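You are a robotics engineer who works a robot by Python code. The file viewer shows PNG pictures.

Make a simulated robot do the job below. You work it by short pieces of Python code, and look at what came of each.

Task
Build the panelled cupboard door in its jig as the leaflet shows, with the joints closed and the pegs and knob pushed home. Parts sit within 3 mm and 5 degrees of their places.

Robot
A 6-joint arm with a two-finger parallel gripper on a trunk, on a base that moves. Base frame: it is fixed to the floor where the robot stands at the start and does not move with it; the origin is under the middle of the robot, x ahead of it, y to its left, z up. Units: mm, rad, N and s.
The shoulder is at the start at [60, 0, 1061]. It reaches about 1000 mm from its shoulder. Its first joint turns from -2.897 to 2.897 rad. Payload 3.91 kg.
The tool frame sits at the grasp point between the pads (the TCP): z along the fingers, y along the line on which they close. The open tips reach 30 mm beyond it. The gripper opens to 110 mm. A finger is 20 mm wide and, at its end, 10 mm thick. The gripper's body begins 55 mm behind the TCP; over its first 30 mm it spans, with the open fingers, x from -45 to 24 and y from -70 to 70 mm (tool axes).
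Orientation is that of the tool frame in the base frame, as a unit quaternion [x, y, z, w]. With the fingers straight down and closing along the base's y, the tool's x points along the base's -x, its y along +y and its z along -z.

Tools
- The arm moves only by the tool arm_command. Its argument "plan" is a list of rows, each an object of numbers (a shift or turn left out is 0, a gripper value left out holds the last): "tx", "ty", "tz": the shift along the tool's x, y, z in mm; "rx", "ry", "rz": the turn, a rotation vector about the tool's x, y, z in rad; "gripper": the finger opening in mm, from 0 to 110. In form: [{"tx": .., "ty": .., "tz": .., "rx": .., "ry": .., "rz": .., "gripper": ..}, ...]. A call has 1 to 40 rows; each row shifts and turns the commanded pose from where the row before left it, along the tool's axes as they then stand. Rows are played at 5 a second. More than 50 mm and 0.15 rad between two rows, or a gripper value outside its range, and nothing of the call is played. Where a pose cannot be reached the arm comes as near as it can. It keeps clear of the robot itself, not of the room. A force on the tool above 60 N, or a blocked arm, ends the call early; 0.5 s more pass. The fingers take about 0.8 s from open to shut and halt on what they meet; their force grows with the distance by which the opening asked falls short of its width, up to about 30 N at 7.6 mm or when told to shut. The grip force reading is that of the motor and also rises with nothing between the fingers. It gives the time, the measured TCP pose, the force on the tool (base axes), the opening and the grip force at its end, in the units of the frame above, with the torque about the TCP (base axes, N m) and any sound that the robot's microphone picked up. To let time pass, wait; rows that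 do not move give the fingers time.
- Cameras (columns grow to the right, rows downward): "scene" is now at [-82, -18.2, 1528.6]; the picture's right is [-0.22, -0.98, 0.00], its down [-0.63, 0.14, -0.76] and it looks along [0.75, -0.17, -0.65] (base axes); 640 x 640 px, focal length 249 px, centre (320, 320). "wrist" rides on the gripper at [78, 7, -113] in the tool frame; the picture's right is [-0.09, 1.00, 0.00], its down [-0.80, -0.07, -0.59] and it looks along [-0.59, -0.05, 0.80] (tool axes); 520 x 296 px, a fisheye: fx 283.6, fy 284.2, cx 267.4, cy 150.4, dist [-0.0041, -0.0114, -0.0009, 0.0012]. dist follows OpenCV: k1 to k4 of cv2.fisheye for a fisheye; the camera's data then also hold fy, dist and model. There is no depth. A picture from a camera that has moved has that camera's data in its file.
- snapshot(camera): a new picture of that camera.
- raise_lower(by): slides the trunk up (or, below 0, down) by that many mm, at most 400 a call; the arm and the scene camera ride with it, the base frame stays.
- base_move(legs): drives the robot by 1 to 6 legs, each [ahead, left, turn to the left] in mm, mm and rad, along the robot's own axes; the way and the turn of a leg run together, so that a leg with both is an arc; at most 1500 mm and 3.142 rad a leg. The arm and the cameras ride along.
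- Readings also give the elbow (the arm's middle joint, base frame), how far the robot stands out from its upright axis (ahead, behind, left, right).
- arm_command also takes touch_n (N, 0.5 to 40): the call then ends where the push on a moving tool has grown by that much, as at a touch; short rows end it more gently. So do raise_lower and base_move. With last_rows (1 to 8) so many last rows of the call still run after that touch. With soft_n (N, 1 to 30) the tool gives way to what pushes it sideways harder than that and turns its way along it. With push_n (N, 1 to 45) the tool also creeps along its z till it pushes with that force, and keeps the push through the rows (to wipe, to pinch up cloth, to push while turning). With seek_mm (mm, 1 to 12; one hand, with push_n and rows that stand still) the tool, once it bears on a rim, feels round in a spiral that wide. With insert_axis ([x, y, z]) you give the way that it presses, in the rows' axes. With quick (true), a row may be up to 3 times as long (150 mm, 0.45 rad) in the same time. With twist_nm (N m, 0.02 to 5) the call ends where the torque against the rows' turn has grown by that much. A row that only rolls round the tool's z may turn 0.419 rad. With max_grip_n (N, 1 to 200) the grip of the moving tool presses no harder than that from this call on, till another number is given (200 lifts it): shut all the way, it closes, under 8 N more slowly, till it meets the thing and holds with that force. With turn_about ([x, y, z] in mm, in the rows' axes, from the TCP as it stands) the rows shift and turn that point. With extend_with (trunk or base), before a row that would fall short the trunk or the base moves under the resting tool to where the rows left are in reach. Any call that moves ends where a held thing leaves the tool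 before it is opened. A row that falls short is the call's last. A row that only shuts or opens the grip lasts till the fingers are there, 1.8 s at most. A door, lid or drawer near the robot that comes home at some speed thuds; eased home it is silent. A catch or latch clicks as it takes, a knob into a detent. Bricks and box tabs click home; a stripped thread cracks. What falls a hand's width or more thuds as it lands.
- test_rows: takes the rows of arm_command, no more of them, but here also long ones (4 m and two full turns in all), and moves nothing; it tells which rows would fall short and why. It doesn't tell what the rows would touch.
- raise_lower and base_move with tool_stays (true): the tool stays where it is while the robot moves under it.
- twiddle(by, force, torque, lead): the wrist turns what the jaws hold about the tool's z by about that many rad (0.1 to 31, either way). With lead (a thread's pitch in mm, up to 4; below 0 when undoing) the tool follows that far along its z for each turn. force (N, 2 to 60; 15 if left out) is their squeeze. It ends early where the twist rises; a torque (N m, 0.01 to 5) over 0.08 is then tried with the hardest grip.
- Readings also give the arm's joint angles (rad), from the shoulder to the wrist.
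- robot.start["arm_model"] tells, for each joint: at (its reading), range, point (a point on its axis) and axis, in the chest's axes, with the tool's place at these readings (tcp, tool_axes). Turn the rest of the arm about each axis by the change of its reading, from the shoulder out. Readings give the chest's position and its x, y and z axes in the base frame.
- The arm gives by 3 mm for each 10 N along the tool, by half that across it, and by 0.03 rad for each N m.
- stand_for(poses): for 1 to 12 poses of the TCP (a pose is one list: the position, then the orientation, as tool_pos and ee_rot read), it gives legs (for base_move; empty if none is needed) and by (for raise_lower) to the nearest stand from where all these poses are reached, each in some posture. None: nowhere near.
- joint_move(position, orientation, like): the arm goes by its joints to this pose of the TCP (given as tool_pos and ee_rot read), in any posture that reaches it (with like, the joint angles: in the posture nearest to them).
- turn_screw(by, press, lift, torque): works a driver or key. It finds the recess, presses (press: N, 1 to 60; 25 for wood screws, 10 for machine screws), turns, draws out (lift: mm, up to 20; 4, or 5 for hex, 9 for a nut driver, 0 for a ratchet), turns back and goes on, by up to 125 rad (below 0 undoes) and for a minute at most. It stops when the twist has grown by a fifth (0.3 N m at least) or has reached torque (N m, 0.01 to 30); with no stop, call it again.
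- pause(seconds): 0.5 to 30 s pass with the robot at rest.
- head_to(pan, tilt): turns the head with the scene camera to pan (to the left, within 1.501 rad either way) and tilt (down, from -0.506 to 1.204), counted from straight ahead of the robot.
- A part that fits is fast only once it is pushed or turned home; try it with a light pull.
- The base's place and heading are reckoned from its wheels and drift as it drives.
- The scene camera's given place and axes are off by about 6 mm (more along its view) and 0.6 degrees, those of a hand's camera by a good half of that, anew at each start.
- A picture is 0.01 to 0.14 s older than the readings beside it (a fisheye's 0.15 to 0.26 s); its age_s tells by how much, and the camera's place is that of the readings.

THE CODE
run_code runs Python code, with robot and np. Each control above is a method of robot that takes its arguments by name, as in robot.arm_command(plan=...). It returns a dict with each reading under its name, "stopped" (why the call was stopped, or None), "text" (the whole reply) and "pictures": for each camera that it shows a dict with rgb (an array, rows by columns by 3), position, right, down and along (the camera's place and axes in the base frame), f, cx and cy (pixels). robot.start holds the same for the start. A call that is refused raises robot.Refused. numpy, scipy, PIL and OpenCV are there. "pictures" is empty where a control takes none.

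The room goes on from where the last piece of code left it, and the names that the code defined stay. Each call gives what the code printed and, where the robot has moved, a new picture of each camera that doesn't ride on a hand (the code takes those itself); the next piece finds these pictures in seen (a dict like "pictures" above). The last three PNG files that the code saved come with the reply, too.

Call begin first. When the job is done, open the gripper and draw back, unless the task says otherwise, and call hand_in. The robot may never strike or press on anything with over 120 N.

Request:
begin()

```text
The code runs in /workdir/runs/start0.
time_s: 0.0
tool_pos: [432.6, 251.2, 1128.9]
ee_rot: [0.0, 1.0, 0.0, 0.0]
ft_force: [0.4, 0.0, -0.3]
wrist_torque: [0.01, 0.01, 0.0]
width: 110.0
finger_force: 0.0
joint angles: [-0.737, 0.374, 0.0, 1.473, 0.0, 1.295, 0.737]
elbow: [143.7, 74.5, 1478.2]
trunk travel left (down, up): [-476.0, 64.0]
robot x, y, heading: [-1.8, -1.7, 0.001]
stands out: [483.0, 280.0, 352.0, 280.0]
chest position: [-0.2, 0.3, 1061.5]
chest axes: [[1.0, 0.0, -0.0005], [0.0, 1.0, -0.0008], [0.0005, 0.0008, 1.0]]
head pan, tilt: [-0.22, 0.702]
at 0 s; pictures: scene
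```

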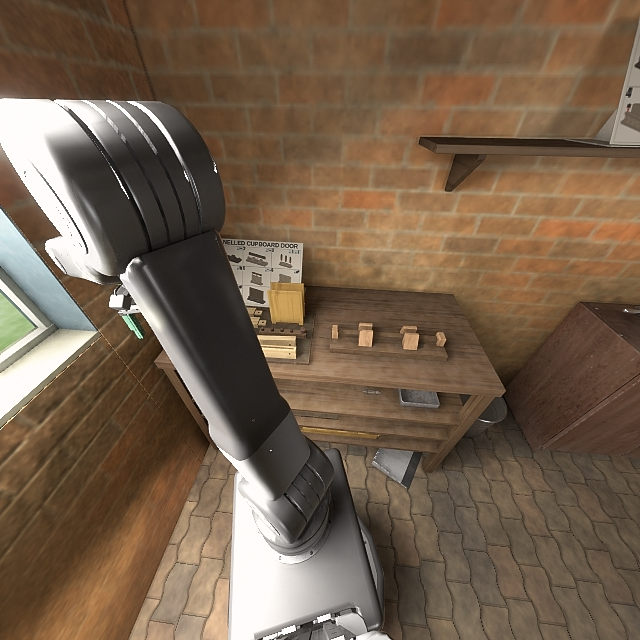

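```python
import json
from PIL import Image
s=robot.start
for k,v in s.items():
    if k!='pictures': print(k, v)
print({c:{k:v for k,v in p.items() if k!='rgb'} for c,p in s['pictures'].items()})
r=robot.snapshot(camera='wrist')
print(r['text'])
p=r['pictures']['wrist']
print({k:v for k,v in p.items() if k!='rgb'})
Image.fromarray(p['rgb']).resize((1040,592),Image.LANCZOS).save('w.png')
im=Image.fromarray(s['pictures']['scene']['rgb']).crop((200,220,520,420)).resize((1280,800),Image.LANCZOS); im.save('s.png')
```

```text
stopped None
text time_s: 0.0
tool_pos: [432.6, 251.2, 1128.9]
ee_rot: [0.0, 1.0, 0.0, 0.0]
ft_force: [0.4, 0.0, -0.3]
wrist_torque: [0.01, 0.01, 0.0]
width: 110.0
finger_force: 0.0
joint angles: [-0.737, 0.374, 0.0, 1.473, 0.0, 1.295, 0.737]
elbow: [143.7, 74.5, 1478.2]
trunk travel left (down, up): [-476.0, 64.0]
robot x, y, heading: [-1.8, -1.7, 0.001]
stands out: [483.0, 280.0, 352.0, 280.0]
chest position: [-0.2, 0.3, 1061.5]
chest axes: [[1.0, 0.0, -0.0005], [0.0, 1.0, -0.0008], [0.0005, 0.0008, 1.0]]
head pan, tilt: [-0.22, 0.702]
time_s 0.0
tool_pos [432.6, 251.2, 1128.9]
ee_rot [0.0, 1.0, 0.0, 0.0]
ft_force [0.4, 0.0, -0.3]
wrist_torque [0.01, 0.01, 0.0]
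width 110.0
finger_force 0.0
joint angles [-0.737, 0.374, 0.0, 1.473, 0.0, 1.295, 0.737]
elbow [143.7, 74.5, 1478.2]
trunk travel left (down, up) [-476.0, 64.0]
robot x, y, heading [-1.8, -1.7, 0.001]
stands out [483.0, 280.0, 352.0, 280.0]
chest position [-0.2, 0.3, 1061.5]
chest axes [[1.0, 0.0, -0.0005], [0.0, 1.0, -0.0008], [0.0005, 0.0008, 1.0]]
head pan, tilt [-0.22, 0.702]
arm_model {'at': [-0.73618, 0.37367, 0.0, 1.47271, 0.0, 1.29538, 0.73601], 'range': [[-2.86234, 2.86234], [-1.46608, 2.05949], [0.0, 0.0], [0.03491, 2.6529], [-2.86234, 2.86234], [-2.00713, 2.00713], [-3.00197, 3.00197]], 'point': [[59.5, -0.7, -179.8], [59.4, -0.9, 0.2], [94.3, 30.6, 120.3], [141.0, 72.9, 418.8], [213.1, 138.3, 339.5], [431.5, 248.2, 273.1], [431.5, 248.3, 203.1]], 'axis': [[0.0005, 0.0008, -1.0], [-0.6714, 0.7411, 0.0002], [0.0, 0.0, 0.0], [-0.6714, 0.7411, 0.0002], [0.7133, 0.6463, -0.2711], [-0.6714, 0.7411, 0.0002], [0.0006, 0.0007, -1.0]], 'slides': [False, False, False, False, False, False, False], 'tcp': [431.6, 248.4, 68.1], 'tool_axes': [[-1.0, -0.0001, -0.0006], [-0.0001, 1.0, 0.0007], [0.0006, 0.0007, -1.0]]}
{'scene': {'position': array([ -82. ,  -18.2, 1528.6]), 'right': array([-2.182e-01, -9.759e-01,  9.000e-04]), 'down': array([-0.6301,  0.1401, -0.7638]), 'along': array([ 0.7452, -0.1672, -0.6455]), 'f': 248.8, 'cx': 320.0, 'cy': 320.0, 'age_s': 0.033}, 'wrist': {'position': array([ 353.1,  257. , 1241.5]), 'right': array([ 8.730e-02,  9.962e-01, -4.000e-04]), 'down': array([ 0.8006, -0.0699,  0.5951]), 'along': array([ 0.5928, -0.0524, -0.8037]), 'f': 283.6, 'cx': 267.4, 'cy': 150.4, 'fy': 284.2, 'dist': array([-0.0041, -0.0114, -0.0009,  0.0012]), 'model': 'fisheye', 'age_s': 0.225}}
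taken
{'position': array([ 353.1,  257. , 1241.5]), 'right': array([ 8.730e-02,  9.962e-01, -4.000e-04]), 'down': array([ 0.8006, -0.0699,  0.5951]), 'along': array([ 0.5928, -0.0524, -0.8037]), 'f': 283.6, 'cx': 267.4, 'cy': 150.4, 'fy': 284.2, 'dist': array([-0.0041, -0.0114, -0.0009,  0.0012]), 'model': 'fisheye', 'age_s': 0.225}
at 0 s; pictures: w.png, s.png
```

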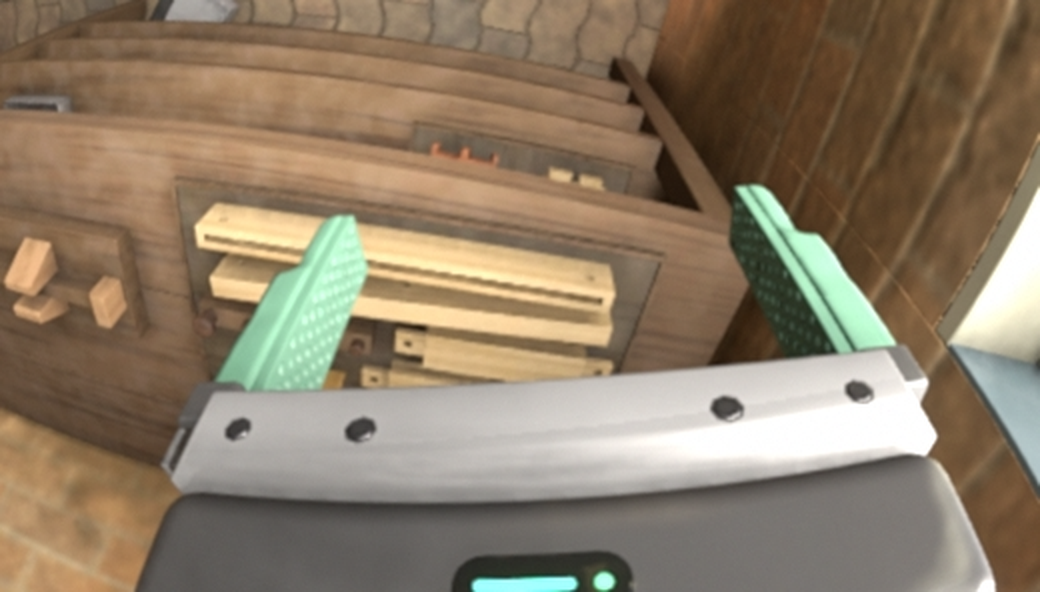

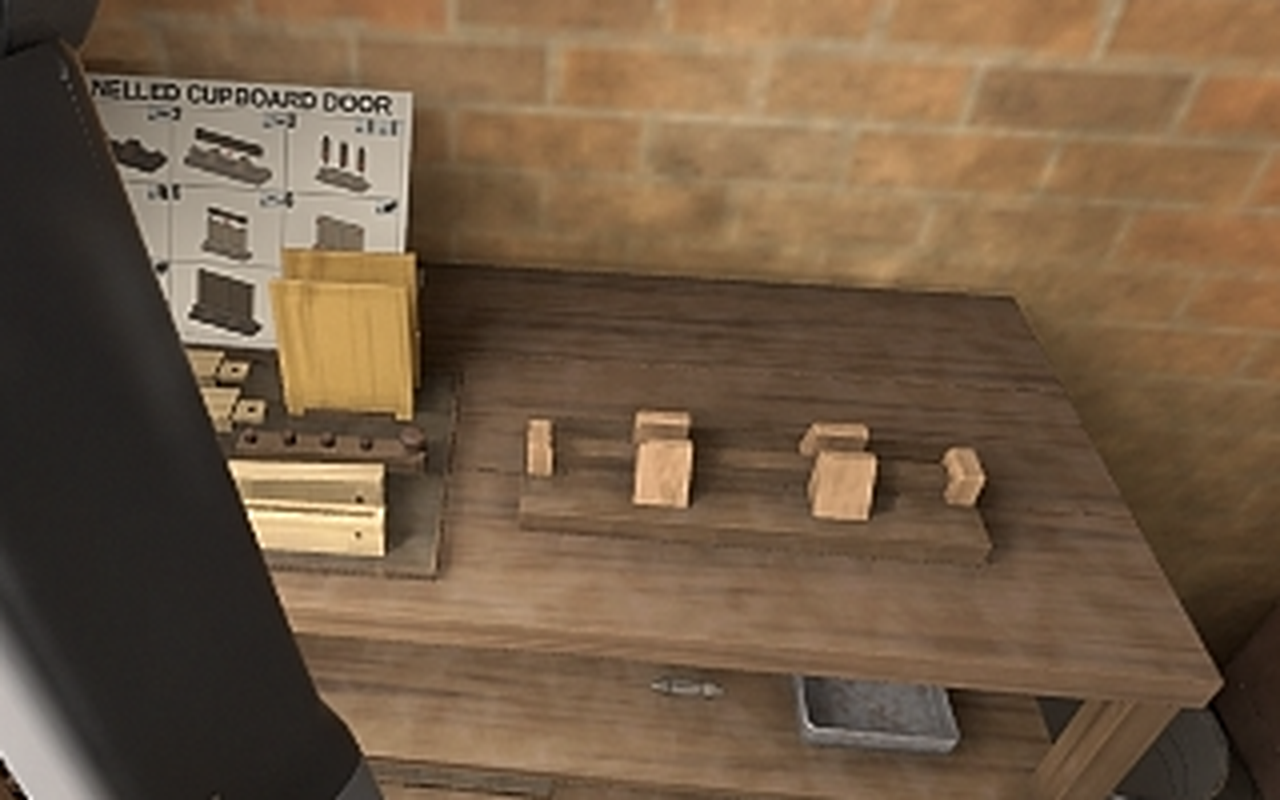

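```python
import cv2, time
from scipy.spatial.transform import Rotation as Rot
np.set_printoptions(precision=3,suppress=True,linewidth=150)
def ray(p,u,v):
    x=(u-p['cx'])/p['f']; y=(v-p['cy'])/p.get('fy',p['f'])
    if p.get('model')=='fisheye':
        td=np.hypot(x,y); th=td; k=p['dist']
        for _ in range(20):
            th=td/(1+k[0]*th**2+k[1]*th**4+k[2]*th**6+k[3]*th**8)
        s=np.sin(th)/max(td,1e-9)
        d=np.array([x*s,y*s,np.cos(th)])
    else: d=np.array([x,y,1.])
    D=d[0]*np.array(p['right'])+d[1]*np.array(p['down'])+d[2]*np.array(p['along'])
    return np.array(p['position'],float), D/np.linalg.norm(D)
def proj(p,P):
    P=np.asarray(P,float); d=P-np.array(p['position'])
    x=d@np.array(p['right']); y=d@np.array(p['down']); z=d@np.array(p['along'])
    if p.get('model')=='fisheye':
        r=np.hypot(x,y); th=np.arctan2(r,z); k=p['dist']
        td=th*(1+k[0]*th**2+k[1]*th**4+k[2]*th**6+k[3]*th**8)
        s=td/np.maximum(r,1e-9)
        return np.stack([p['cx']+p['f']*x*s,p['cy']+p['fy']*y*s],-1)
    return np.stack([p['cx']+p['f']*x/z,p['cy']+p['f']*y/z],-1)
def onplane(p,u,v,z,ax=2):
    o,d=ray(p,u,v); return o+d*(z-o[ax])/d[ax]
def tri(obs):
    A=np.zeros((3,3));b=np.zeros(3);rs=[]
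    for p,u,v in obs:
        o,d=ray(p,u,v); M=np.eye(3)-np.outer(d,d); A+=M;b+=M@o; rs.append((o,M))
    X=np.linalg.solve(A,b)
    return X,[round(float(np.linalg.norm(M@(X-o))),1) for o,M in rs]
S0=robot.start['pictures']['scene']; W0=p
print(tri([(S0,335,327.5),(W0,53,147)]))
print(tri([(S0,200+437/4,220+575/4),(W0,88,90)]))
for z in (800,):
  for u,v in [(200+1222/4,220+685/4),(200+1012/4,220+297/4),(200+410/4,220+345/4),(155,362)]:
    print(onplane(S0,u,v,z))
```

```text
(array([ 603.016, -229.257,  863.633]), [17.5, 17.5])
(array([ 507.67 , -107.773,  805.046]), [6.7, 6.7])
[ 257.232 -739.314  800.   ]
[ 811.127 -923.701  800.   ]
[ 878.479 -146.567  800.   ]
[654.596 455.276 800.   ]
at 0 s; pictures: none, as the robot has not moved
```

```python
ST={'r':robot.start}
def upd(r):
    if 'tool_pos' in r: ST['r']=r
    return r
def cur():
    r=ST['r']; return np.array(r['tool_pos'],float), Rot.from_quat(r['ee_rot']).as_matrix()
def brief(r):
    print('t',r.get('time_s'),'pos',r['tool_pos'],'q',r['ee_rot'],'F',r['ft_force'],'T',r['wrist_torque'],'w',r['width'],'gf',r['finger_force'],'stop',r['stopped'])
    extra=[l for l in r['text'].split('\n') if not any(l.startswith(k) for k in ['time_s','tool_pos','ee_rot','ft_force','wrist_torque','width','finger_force','joint angles','elbow','trunk travel','robot x','stands out','chest','head pan'])]
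    if extra: print('   ',extra)
def rows_to(P0,R0,P1,R1,step=40,astep=0.12,grip=None):
    rv=Rot.from_matrix(R0.T@R1).as_rotvec()
    n=int(max(1,np.ceil(np.linalg.norm(P1-P0)/step),np.ceil(np.linalg.norm(rv)/astep)))
    rows=[];R=R0.copy()
    for i in range(n):
        d=R.T@((P1-P0)/n); w=rv/n
        row=dict(tx=float(d[0]),ty=float(d[1]),tz=float(d[2]),rx=float(w[0]),ry=float(w[1]),rz=float(w[2]))
        if grip is not None: row['gripper']=float(grip)
        rows.append(row); R=R@Rot.from_rotvec(w).as_matrix()
    return rows
def goto(P=None,R=None,step=40,astep=0.12,grip=None,quiet=False,test=True,**kw):
    P0,R0=cur()
    P=P0 if P is None else np.array(P,float); R=R0 if R is None else R
    rows=rows_to(P0,R0,P,R,step,astep,grip)
    for i in range(0,len(rows),40):
        r=upd(robot.arm_command(plan=rows[i:i+40],**kw))
        if r['stopped']: break
    if not quiet or r['stopped']: brief(r)
    return r
def test(P,R):
    P0,R0=cur(); rows=rows_to(P0,R0,np.array(P,float),R,200,0.6)
    t=robot.test_rows(plan=rows); print(t['text'])
def Rz(a): return Rot.from_rotvec([0,0,a]).as_matrix()
def Ry(a): return Rot.from_rotvec([0,a,0]).as_matrix()
def Rx(a): return Rot.from_rotvec([a,0,0]).as_matrix()
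D0=np.diag([-1.,1,-1])
PICS={}
def snap(name,cam='wrist',scale=2.5,rot=True,save=True):
    r=robot.snapshot(camera=cam); p=r['pictures'][cam]; PICS[name]=p
    p['tcp']=cur()
    if save:
        im=Image.fromarray(p['rgb']); im=im.resize((int(im.width*scale),int(im.height*scale)),Image.LANCZOS)
        if rot and cam=='wrist': im=im.rotate(180)
        im.save(name+'.png')
    return p
Rv=Rz(-0.3)@Ry(-0.75)@D0
print(Rv)
test([620,60,1120],Rv)
goto([620,60,1120],Rv)
snap('w1')
```

```text
[[-0.699  0.296  0.651]
 [ 0.216  0.955 -0.201]
 [-0.682  0.    -0.732]]
every row is in reach
t 2.6 pos [619.0, 59.1, 1119.8] q [0.14, 0.92, -0.055, 0.362] F [0.3, 0.1, 0.2] T [0.03, 0.02, -0.02] w 110.0 gf 0.1 stop None
    ["joints allow a turn about the tool's z of: [1.571, -4.363]"]
at 3 s; pictures: scene, w1.png
```

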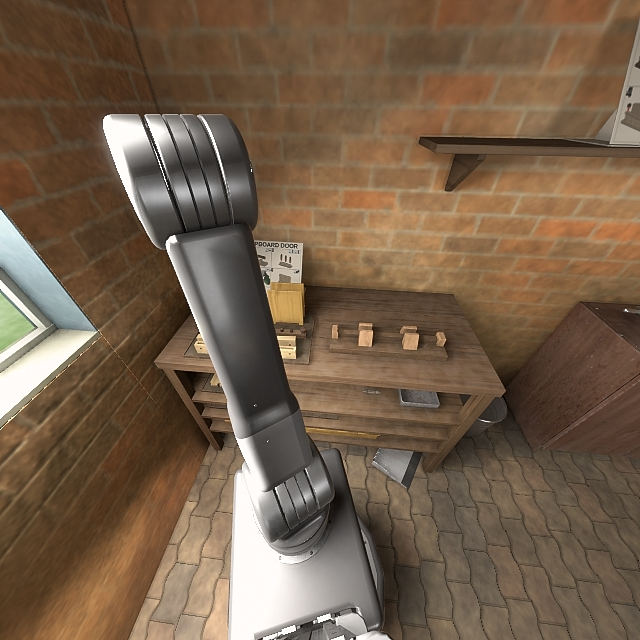

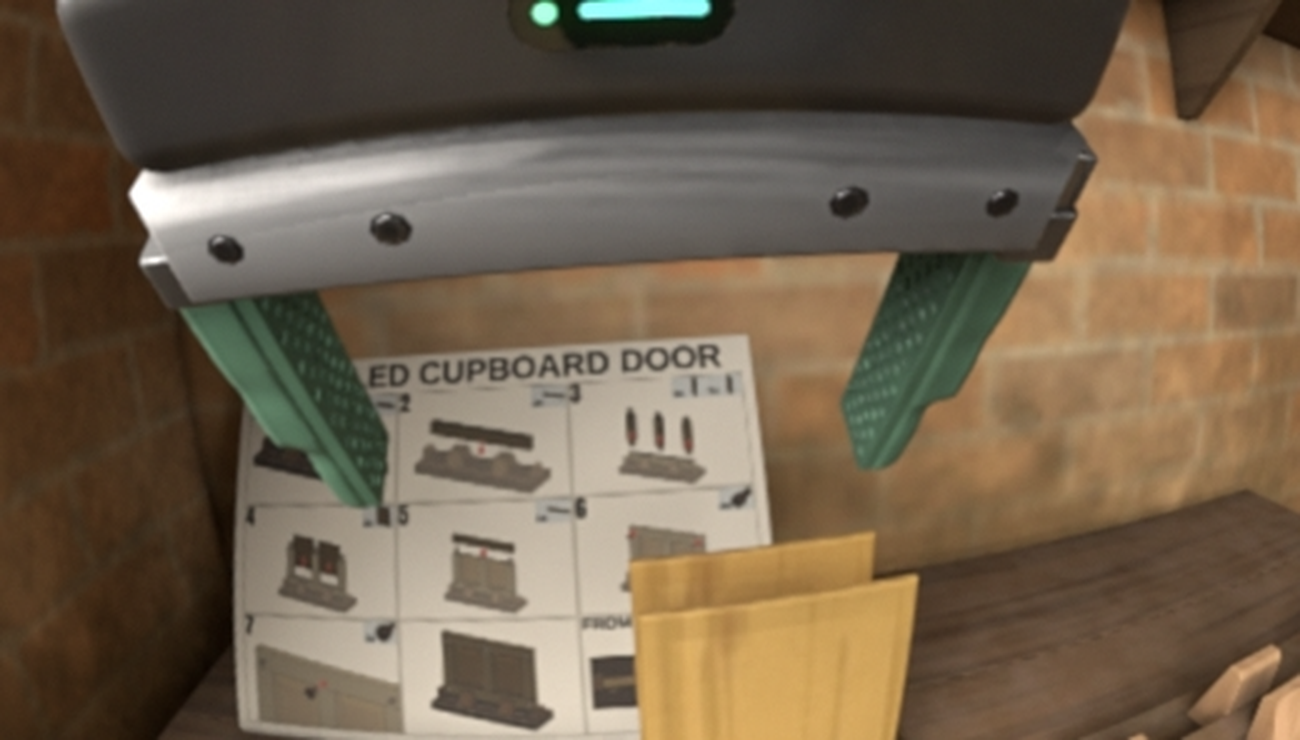

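```python
def wp(name,x,y,scale=2.5):
    return (PICS[name],520-x/scale-0.5,296-y/scale-0.5)
def sp(x,y): return (S0,200+x/4-0.5,220+y/4-0.5)
print('leaf TR',tri([sp(412,92),wp('w1',748,336)]))
print('panel back TR',tri([sp(416,254),wp('w1',873,533)]))
print('panel back TL',tri([sp(283,250),wp('w1',630,562)]))
print('panel front TR',tri([sp(408,287),wp('w1',918,575)]))
print('panel front TL',tri([sp(271,280),wp('w1',636,617)]))
print('table BR',tri([sp(1012,297),wp('w1',1245,490)]))
print(onplane(*wp('w1',240,728),800))
```

```text
leaf TR (array([ 992.997, -181.351, 1064.184]), [6.6, 6.6])
panel back TR (array([ 783.051, -143.888,  980.921]), [7.2, 7.2])
panel back TL (array([832.876, -12.373, 974.594]), [6.2, 6.2])
panel front TR (array([ 722.623, -125.07 ,  984.003]), [5.9, 5.9])
panel front TL (array([779.274,   4.331, 973.089]), [6.9, 6.9])
table BR (array([ 810.133, -920.809,  797.339]), [5.7, 5.7])
[972.535 276.044 800.   ]
at 3 s; pictures: none, as the robot has not moved
```

```python
Rv=Rz(-0.3)@Ry(-0.72)@D0
test([900,100,1060],Rv)
goto([700,120,1120],Rv,quiet=True)
goto([900,100,1060],Rv)
snap('w2')
```

```text
every row is in reach
t 5.3 pos [901.6, 96.1, 1063.1] q [0.142, 0.925, -0.054, 0.348] F [-1.0, -0.1, 0.0] T [0.01, -0.02, 0.0] w 110.0 gf 0.0 stop None
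    ["joints allow a turn about the tool's z of: [2.094, -3.665]"]
at 5 s; pictures: scene, w2.png
```

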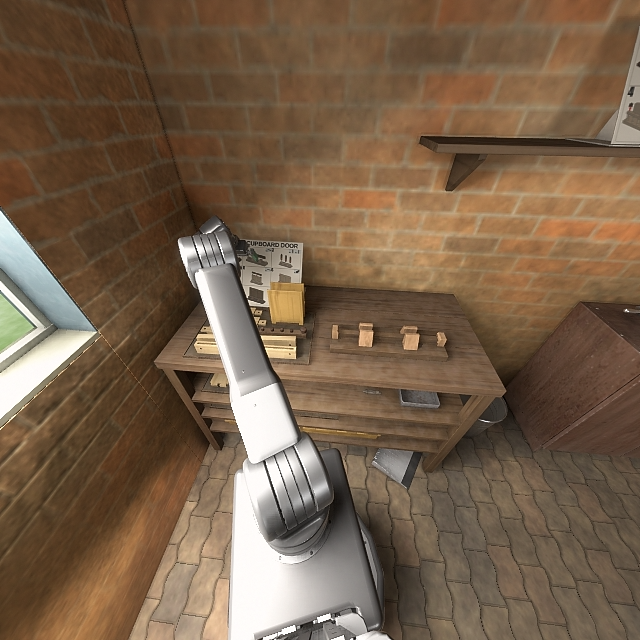

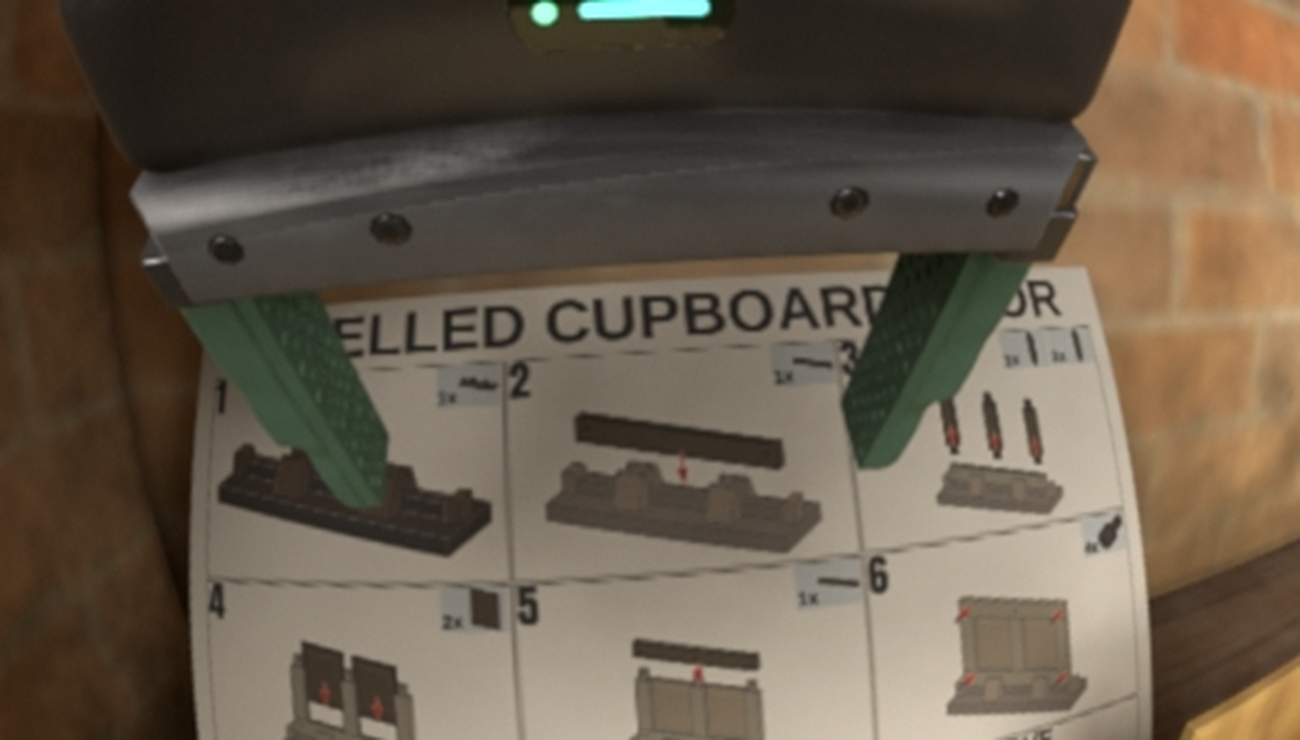

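```python
print('leaf TR',tri([wp('w2',1087,268),wp('w1',748,336)]))
print('3 corner',tri([wp('w2',862,553),wp('w1',577,497)]))
print('2 corner',tri([wp('w2',514,584),wp('w1',398,503)]))
Rv=Rz(-0.42)@Ry(-0.45)@D0
goto([930,90,1000],Rv)
snap('w3')
```

```text
leaf TR (array([ 977.283, -176.614, 1062.612]), [1.3, 1.3])
3 corner (array([978.013, -26.465, 955.265]), [0.7, 0.7])
2 corner (array([1021.162,  107.232,  957.021]), [0.2, 0.2])
t 6.2 pos [923.6, 93.7, 1013.2] q [0.188, 0.949, -0.047, 0.249] F [-0.6, 0.2, 0.6] T [-0.04, 0.03, -0.01] w 110.0 gf 0.1 stop None
    ['out of reach, approached as far as the arm can: row 3 (row 3: joint 3 at its end (1 is at the shoulder); short by 15.0 mm and 0.07 rad)', "joints allow a turn about the tool's z of: [2.269, -3.665]"]
at 6 s; pictures: scene, w3.png
```

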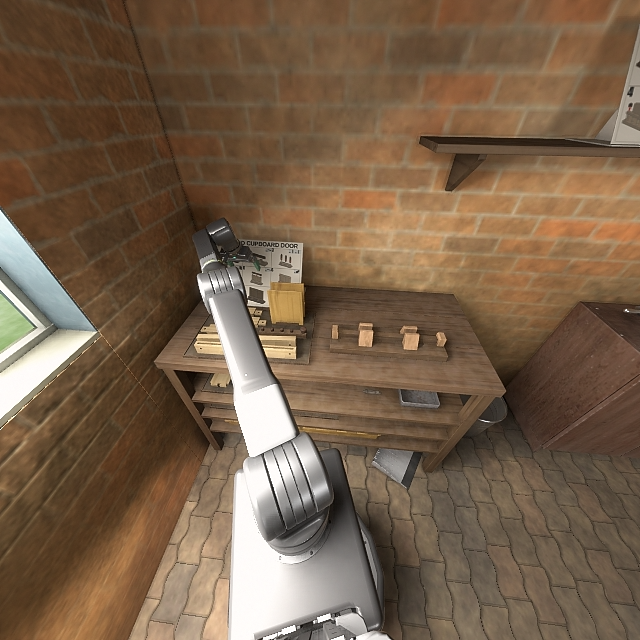

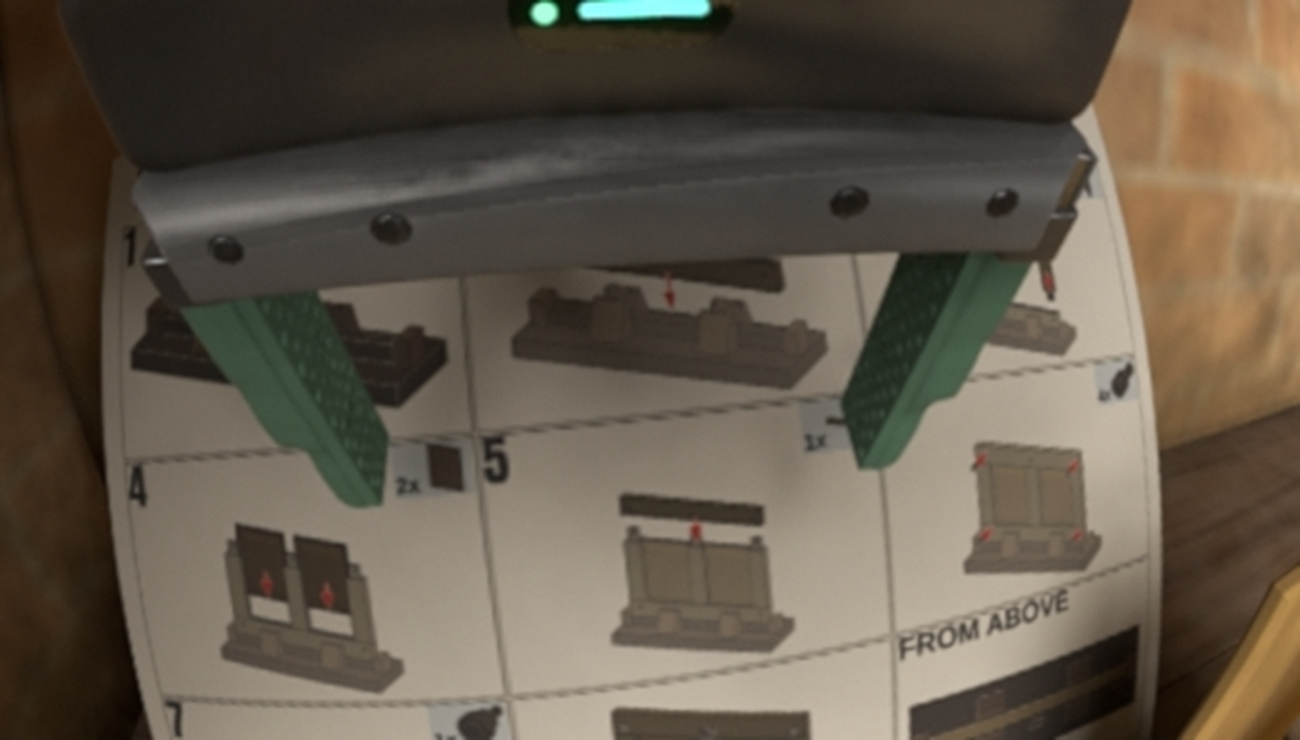

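```python
Rv=Rz(-0.33)@Ry(-0.5)@D0
goto([900,140,1000],Rv,quiet=True)
test([900,140,930],Rv)
goto([900,140,930],Rv)
snap('w4')
```

```text
every row is in reach
t 8.0 pos [900.1, 137.5, 929.0] q [0.16, 0.956, -0.041, 0.243] F [-0.1, 0.8, 0.2] T [0.04, -0.01, 0.03] w 110.0 gf 0.1 stop None
    ["joints allow a turn about the tool's z of: [2.269, -3.665]"]
at 8 s; pictures: scene, w4.png
```

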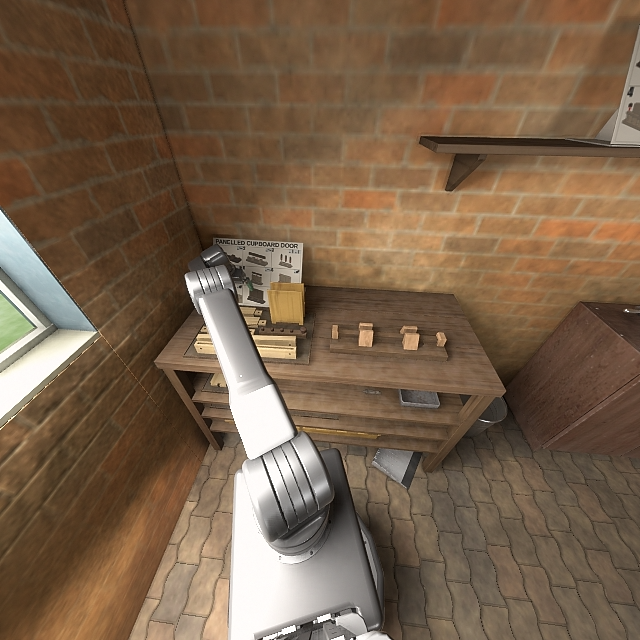

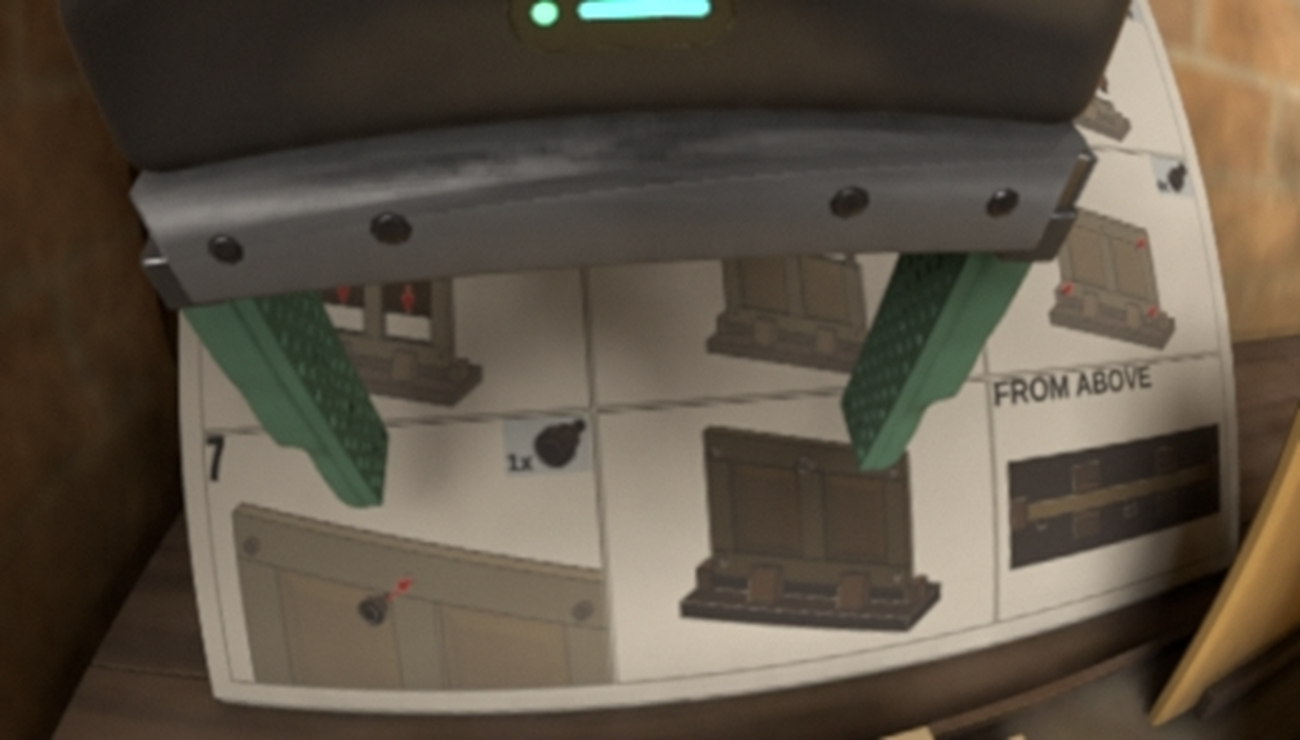

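```python
YAW=-0.32
def B(u,v,z): return Rz(YAW)@np.array([u,v,z],float)
def toB(P): return Rz(-YAW)@np.array(P,float)
goto([880,140,1080],Rv,quiet=True)
Rd=Rz(YAW)@D0
goto(B(700,370,1050),Rd)
snap('a1')
goto(B(600,370,1000),Rz(YAW)@Ry(0.25)@D0)
snap('a2')
goto(B(600,220,1060),Rz(YAW)@Ry(0.25)@D0)
snap('a3')
```

```text
t 10.7 pos [783.4, 128.4, 1053.4] q [0.157, 0.988, 0.003, -0.001] F [-0.3, 0.1, -0.3] T [-0.01, 0.02, 0.01] w 110.0 gf 0.1 stop None
    ["joints allow a turn about the tool's z of: [2.269, -3.491]"]
t 11.8 pos [683.8, 165.5, 995.7] q [0.161, 0.979, 0.019, -0.125] F [-0.3, -0.2, 0.4] T [0.03, 0.03, 0.01] w 110.0 gf 0.1 stop None
    ["joints allow a turn about the tool's z of: [2.269, -3.491]"]
t 13.3 pos [634.0, 17.5, 1063.2] q [0.156, 0.98, 0.023, -0.123] F [0.7, -0.8, 0.6] T [0.01, 0.01, -0.01] w 110.0 gf 0.0 stop None
    ["joints allow a turn about the tool's z of: [2.443, -3.316]"]
at 13 s; pictures: scene, a1.png, a2.png, a3.png
```

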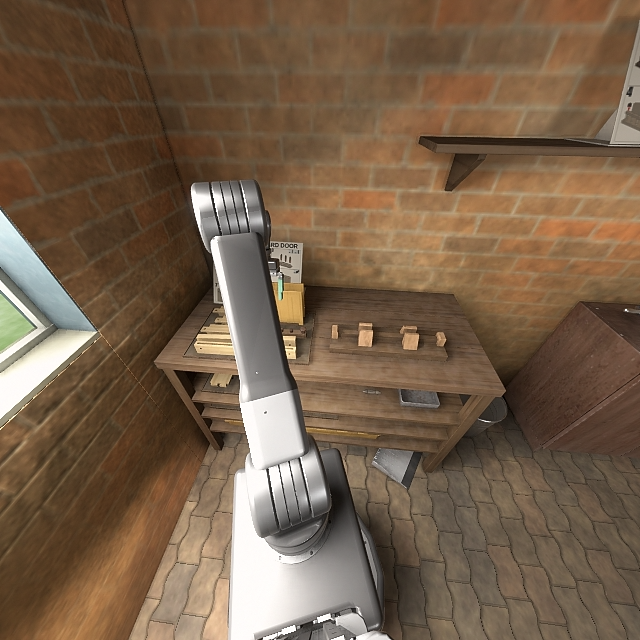

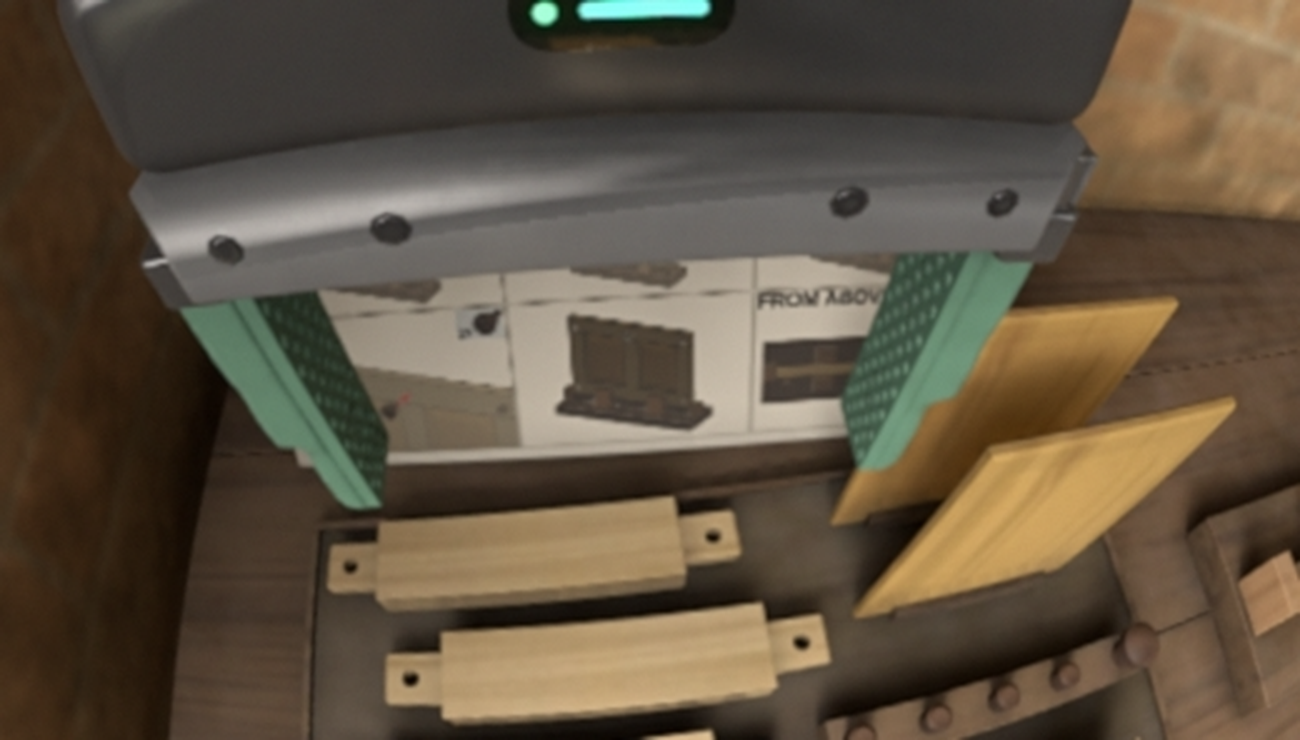

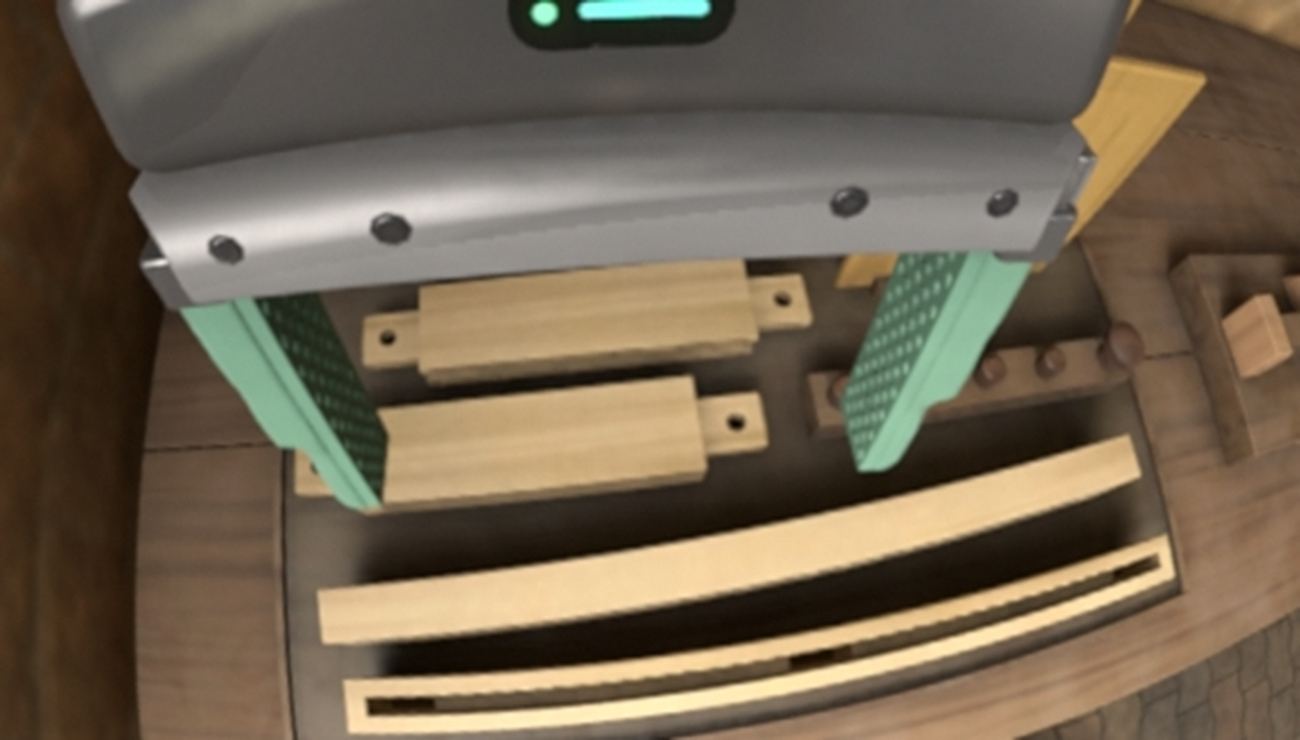

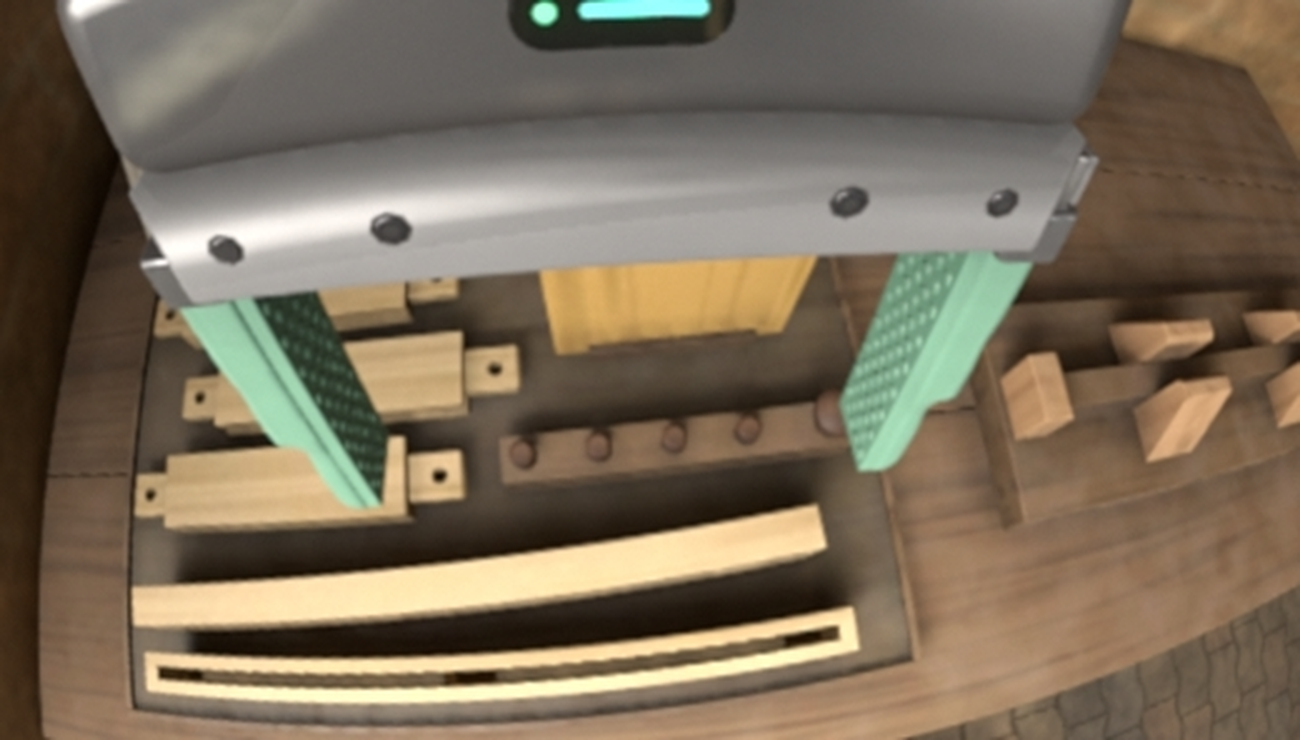

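```python
print(B(600,220,1060))
r=upd(robot.pause(seconds=1)); brief(r); print(r['text'])
r=upd(robot.arm_command(plan=[{},{}])); brief(r)
r=upd(robot.arm_command(plan=[{'tx':10},{},{}])); brief(r)
r=upd(robot.arm_command(plan=[{'tx':-10},{},{}])); brief(r)
r=upd(robot.arm_command(plan=[{'ty':10},{},{}])); brief(r)
r=upd(robot.arm_command(plan=[{'ty':-10},{},{}])); brief(r)
r=upd(robot.arm_command(plan=[{'ty':40},{'ty':40}])); brief(r)
r=upd(robot.arm_command(plan=[{'ty':-40},{'ty':-40}])); brief(r)
r=upd(robot.pause(seconds=1)); brief(r)
```

```text
[ 638.746   20.092 1060.   ]
t 14.3 pos [634.1, 17.5, 1063.6] q [0.157, 0.98, 0.021, -0.123] F [-0.3, -0.1, 0.8] T [0.0, -0.01, -0.01] w 110.0 gf 0.0 stop None
    ['mean force: [-0.17, 0.05, -0.21]']
time_s: 14.3
tool_pos: [634.1, 17.5, 1063.6]
ee_rot: [0.157, 0.98, 0.021, -0.123]
ft_force: [-0.3, -0.1, 0.8]
mean force: [-0.17, 0.05, -0.21]
wrist_torque: [0.0, -0.01, -0.01]
width: 110.0
finger_force: 0.0
joint angles: [-0.106, 0.806, 0.0, 0.976, 0.105, 1.585, 0.414]
elbow: [333.7, 28.4, 1395.0]
trunk travel left (down, up): [-476.0, 64.0]
robot x, y, heading: [-1.8, -1.7, 0.001]
stands out: [729.0, 280.0, 280.0, 280.0]
chest position: [2.8, 1.1, 1061.4]
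chest axes: [[1.0, 0.0, -0.0016], [0.0, 1.0, -0.0002], [0.0016, 0.0002, 1.0]]
head pan, tilt: [-0.22, 0.702]
t 14.7 pos [634.1, 17.4, 1063.6] q [0.157, 0.98, 0.021, -0.123] F [0.2, -0.1, 0.7] T [0.01, 0.03, 0.01] w 110.0 gf 0.0 stop None
    ['mean force: [-0.18, 0.39, 0.02]', "joints allow a turn about the tool's z of: [2.443, -3.316]"]
t 15.4 pos [626.0, 21.4, 1066.4] q [0.157, 0.98, 0.021, -0.123] F [-0.5, -0.6, -0.3] T [0.05, -0.04, 0.01] w 110.0 gf 0.0 stop None
    ['mean force: [-0.46, 0.12, 0.08]', "joints allow a turn about the tool's z of: [2.443, -3.316]"]
t 16.2 pos [636.0, 18.7, 1062.7] q [0.157, 0.98, 0.021, -0.123] F [0.8, 0.1, 0.1] T [0.01, 0.02, -0.01] w 110.0 gf 0.1 stop None
    ['mean force: [0.3, 0.24, 0.56]', "joints allow a turn about the tool's z of: [2.443, -3.316]"]
t 16.8 pos [638.8, 26.7, 1061.0] q [0.157, 0.98, 0.021, -0.123] F [0.8, -0.3, -0.2] T [0.01, 0.01, 0.01] w 110.0 gf 0.1 stop None
    ['mean force: [-0.08, 0.1, 0.74]', "joints allow a turn about the tool's z of: [2.443, -3.316]"]
t 17.6 pos [637.3, 17.2, 1059.8] q [0.157, 0.98, 0.021, -0.123] F [0.1, -0.3, -0.5] T [-0.04, -0.02, -0.03] w 110.0 gf 0.1 stop None
    ['mean force: [0.01, -0.18, -0.25]', "joints allow a turn about the tool's z of: [2.443, -3.316]"]
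t 18.5 pos [662.1, 95.2, 1063.9] q [0.156, 0.98, 0.02, -0.123] F [0.7, 0.0, 0.0] T [0.03, -0.03, -0.03] w 110.0 gf 0.1 stop None
    ["joints allow a turn about the tool's z of: [2.443, -3.491]"]
t 19.3 pos [637.5, 17.6, 1062.1] q [0.156, 0.98, 0.022, -0.122] F [0.4, -0.1, 0.0] T [-0.02, 0.03, -0.03] w 110.0 gf 0.1 stop None
    ["joints allow a turn about the tool's z of: [2.443, -3.316]"]
t 20.3 pos [637.7, 17.3, 1062.3] q [0.156, 0.98, 0.02, -0.123] F [0.4, -0.1, 0.3] T [0.02, 0.01, 0.01] w 110.0 gf 0.1 stop None
    ['mean force: [-0.01, -0.06, -0.18]']
at 20 s; pictures: scene
```

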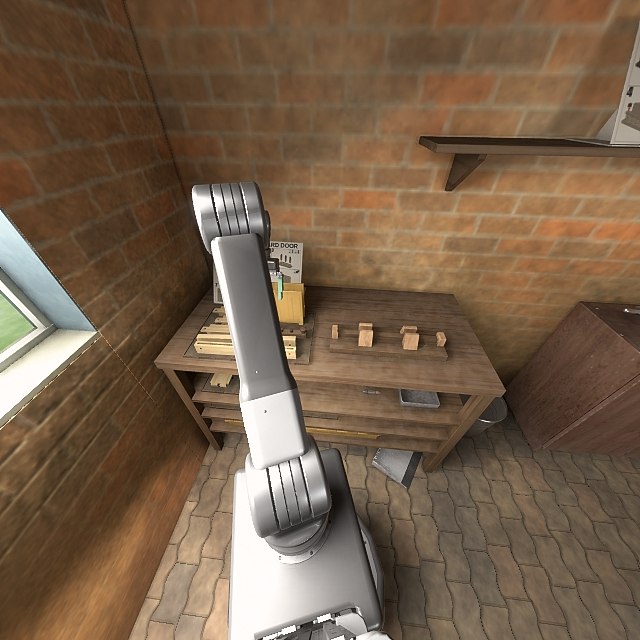

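```python
AM=robot.start['arm_model']
def fk(q):
    T=np.eye(4)
    for i in range(7):
        a=np.array(AM['axis'][i],float)
        if np.linalg.norm(a)<0.5: continue
        a/=np.linalg.norm(a); pt=np.array(AM['point'][i])
        R=Rot.from_rotvec(a*(q[i]-AM['at'][i])).as_matrix()
        M=np.eye(4);M[:3,:3]=R;M[:3,3]=pt-R@pt; T=T@M
    return T[:3,:3]@np.array(AM['tcp'])+T[:3,3], T[:3,:3]@np.array(AM['tool_axes']).T
P0,R0=cur()
rng=np.random.default_rng(0)
off=np.zeros(3);L=[]
for i in range(14):
    t=rng.uniform(-12,12,3) if i%2==0 else np.zeros(3)
    d=t-off; off=t
    r=upd(robot.arm_command(plan=[dict(tx=d[0],ty=d[1],tz=d[2]),{}]))
    P,R=cur(); Pf,Rf=fk(r['joint angles'])
    e=P-R0@off; ef=Pf-R0@off+np.array([0,0,1061.5])
    print(e,ef,r['chest position'],Rot.from_matrix(R@R0.T).as_rotvec()*1000,Rot.from_matrix(Rf@R0.T).as_rotvec()*1000)
    L.append(np.r_[e,ef,r['chest position']])
L=np.array(L);print(L.mean(0),L.std(0))
```

```text
[ 637.357   17.418 1061.017] [ 635.542   16.688 1063.238] [2.8, 1.0, 1061.3] [ 1.959 -0.312 -0.246] [ 2.958 -1.885 -2.274]
[ 639.4   17.6 1062.1] [ 636.528   16.954 1063.026] [2.7, 1.1, 1061.4] [0. 0. 0.] [ 3.175 -2.129 -2.618]
[ 638.103   21.075 1063.761] [ 635.357   17.885 1065.181] [2.7, 1.1, 1061.4] [0. 0. 0.] [ 2.516 -2.44  -3.125]
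[ 637.    20.1 1061. ] [ 634.793   17.924 1063.699] [2.9, 1.1, 1061.3] [0. 0. 0.] [ 3.218 -3.113 -0.925]
[ 636.892   18.414 1061.777] [ 633.886   17.039 1064.47 ] [2.7, 1.2, 1061.4] [0. 0. 0.] [ 2.285 -2.36  -0.094]
[ 637.8   19.5 1061.6] [ 635.579   18.009 1063.481] [2.9, 0.9, 1061.4] [ 1.959 -0.312 -0.246] [ 3.007 -3.036 -1.792]
[ 637.361   17.88  1061.548] [ 634.528   17.779 1063.879] [2.8, 1.1, 1061.3] [0. 0. 0.] [ 2.431 -3.314 -1.637]
[ 638.2   19.9 1062.6] [ 634.921   17.938 1064.04 ] [2.8, 1.1, 1061.3] [0. 0. 0.] [ 3.007 -3.036 -1.792]
[ 638.472   17.433 1061.929] [ 635.525   16.642 1064.522] [2.8, 1.1, 1061.3] [ 1.959 -0.312 -0.246] [ 1.858 -3.548 -1.173]
[ 639.6   17.3 1063.3] [ 635.988   16.47  1064.975] [2.7, 1.0, 1061.4] [0. 0. 0.] [ 1.294 -2.347 -1.904]
[ 638.956   17.479 1063.682] [ 635.844   16.206 1065.67 ] [2.8, 1.1, 1061.4] [0. 0. 0.] [ 2.737 -2.427 -1.917]
[ 637.6   17.3 1061.7] [ 634.631   16.752 1063.744] [2.5, 0.9, 1061.4] [ 1.959 -0.312 -0.246] [ 3.131 -2.123 -2.823]
[ 636.891   17.387 1063.121] [ 634.134   16.94  1065.038] [2.8, 1.1, 1061.3] [ 1.959 -0.312 -0.246] [ 2.755 -1.773 -1.796]
[ 635.6   18.5 1063.1] [ 633.93    17.829 1065.448] [2.7, 1.1, 1061.4] [0. 0. 0.] [ 3.116 -4.03  -1.791]
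[ 637.802   18.377 1062.303  635.085   17.218 1064.315    2.757    1.064 1061.357] [1.049 1.213 0.912 0.779 0.619 0.819 0.098 0.081 0.049]
at 30 s; pictures: scene
```

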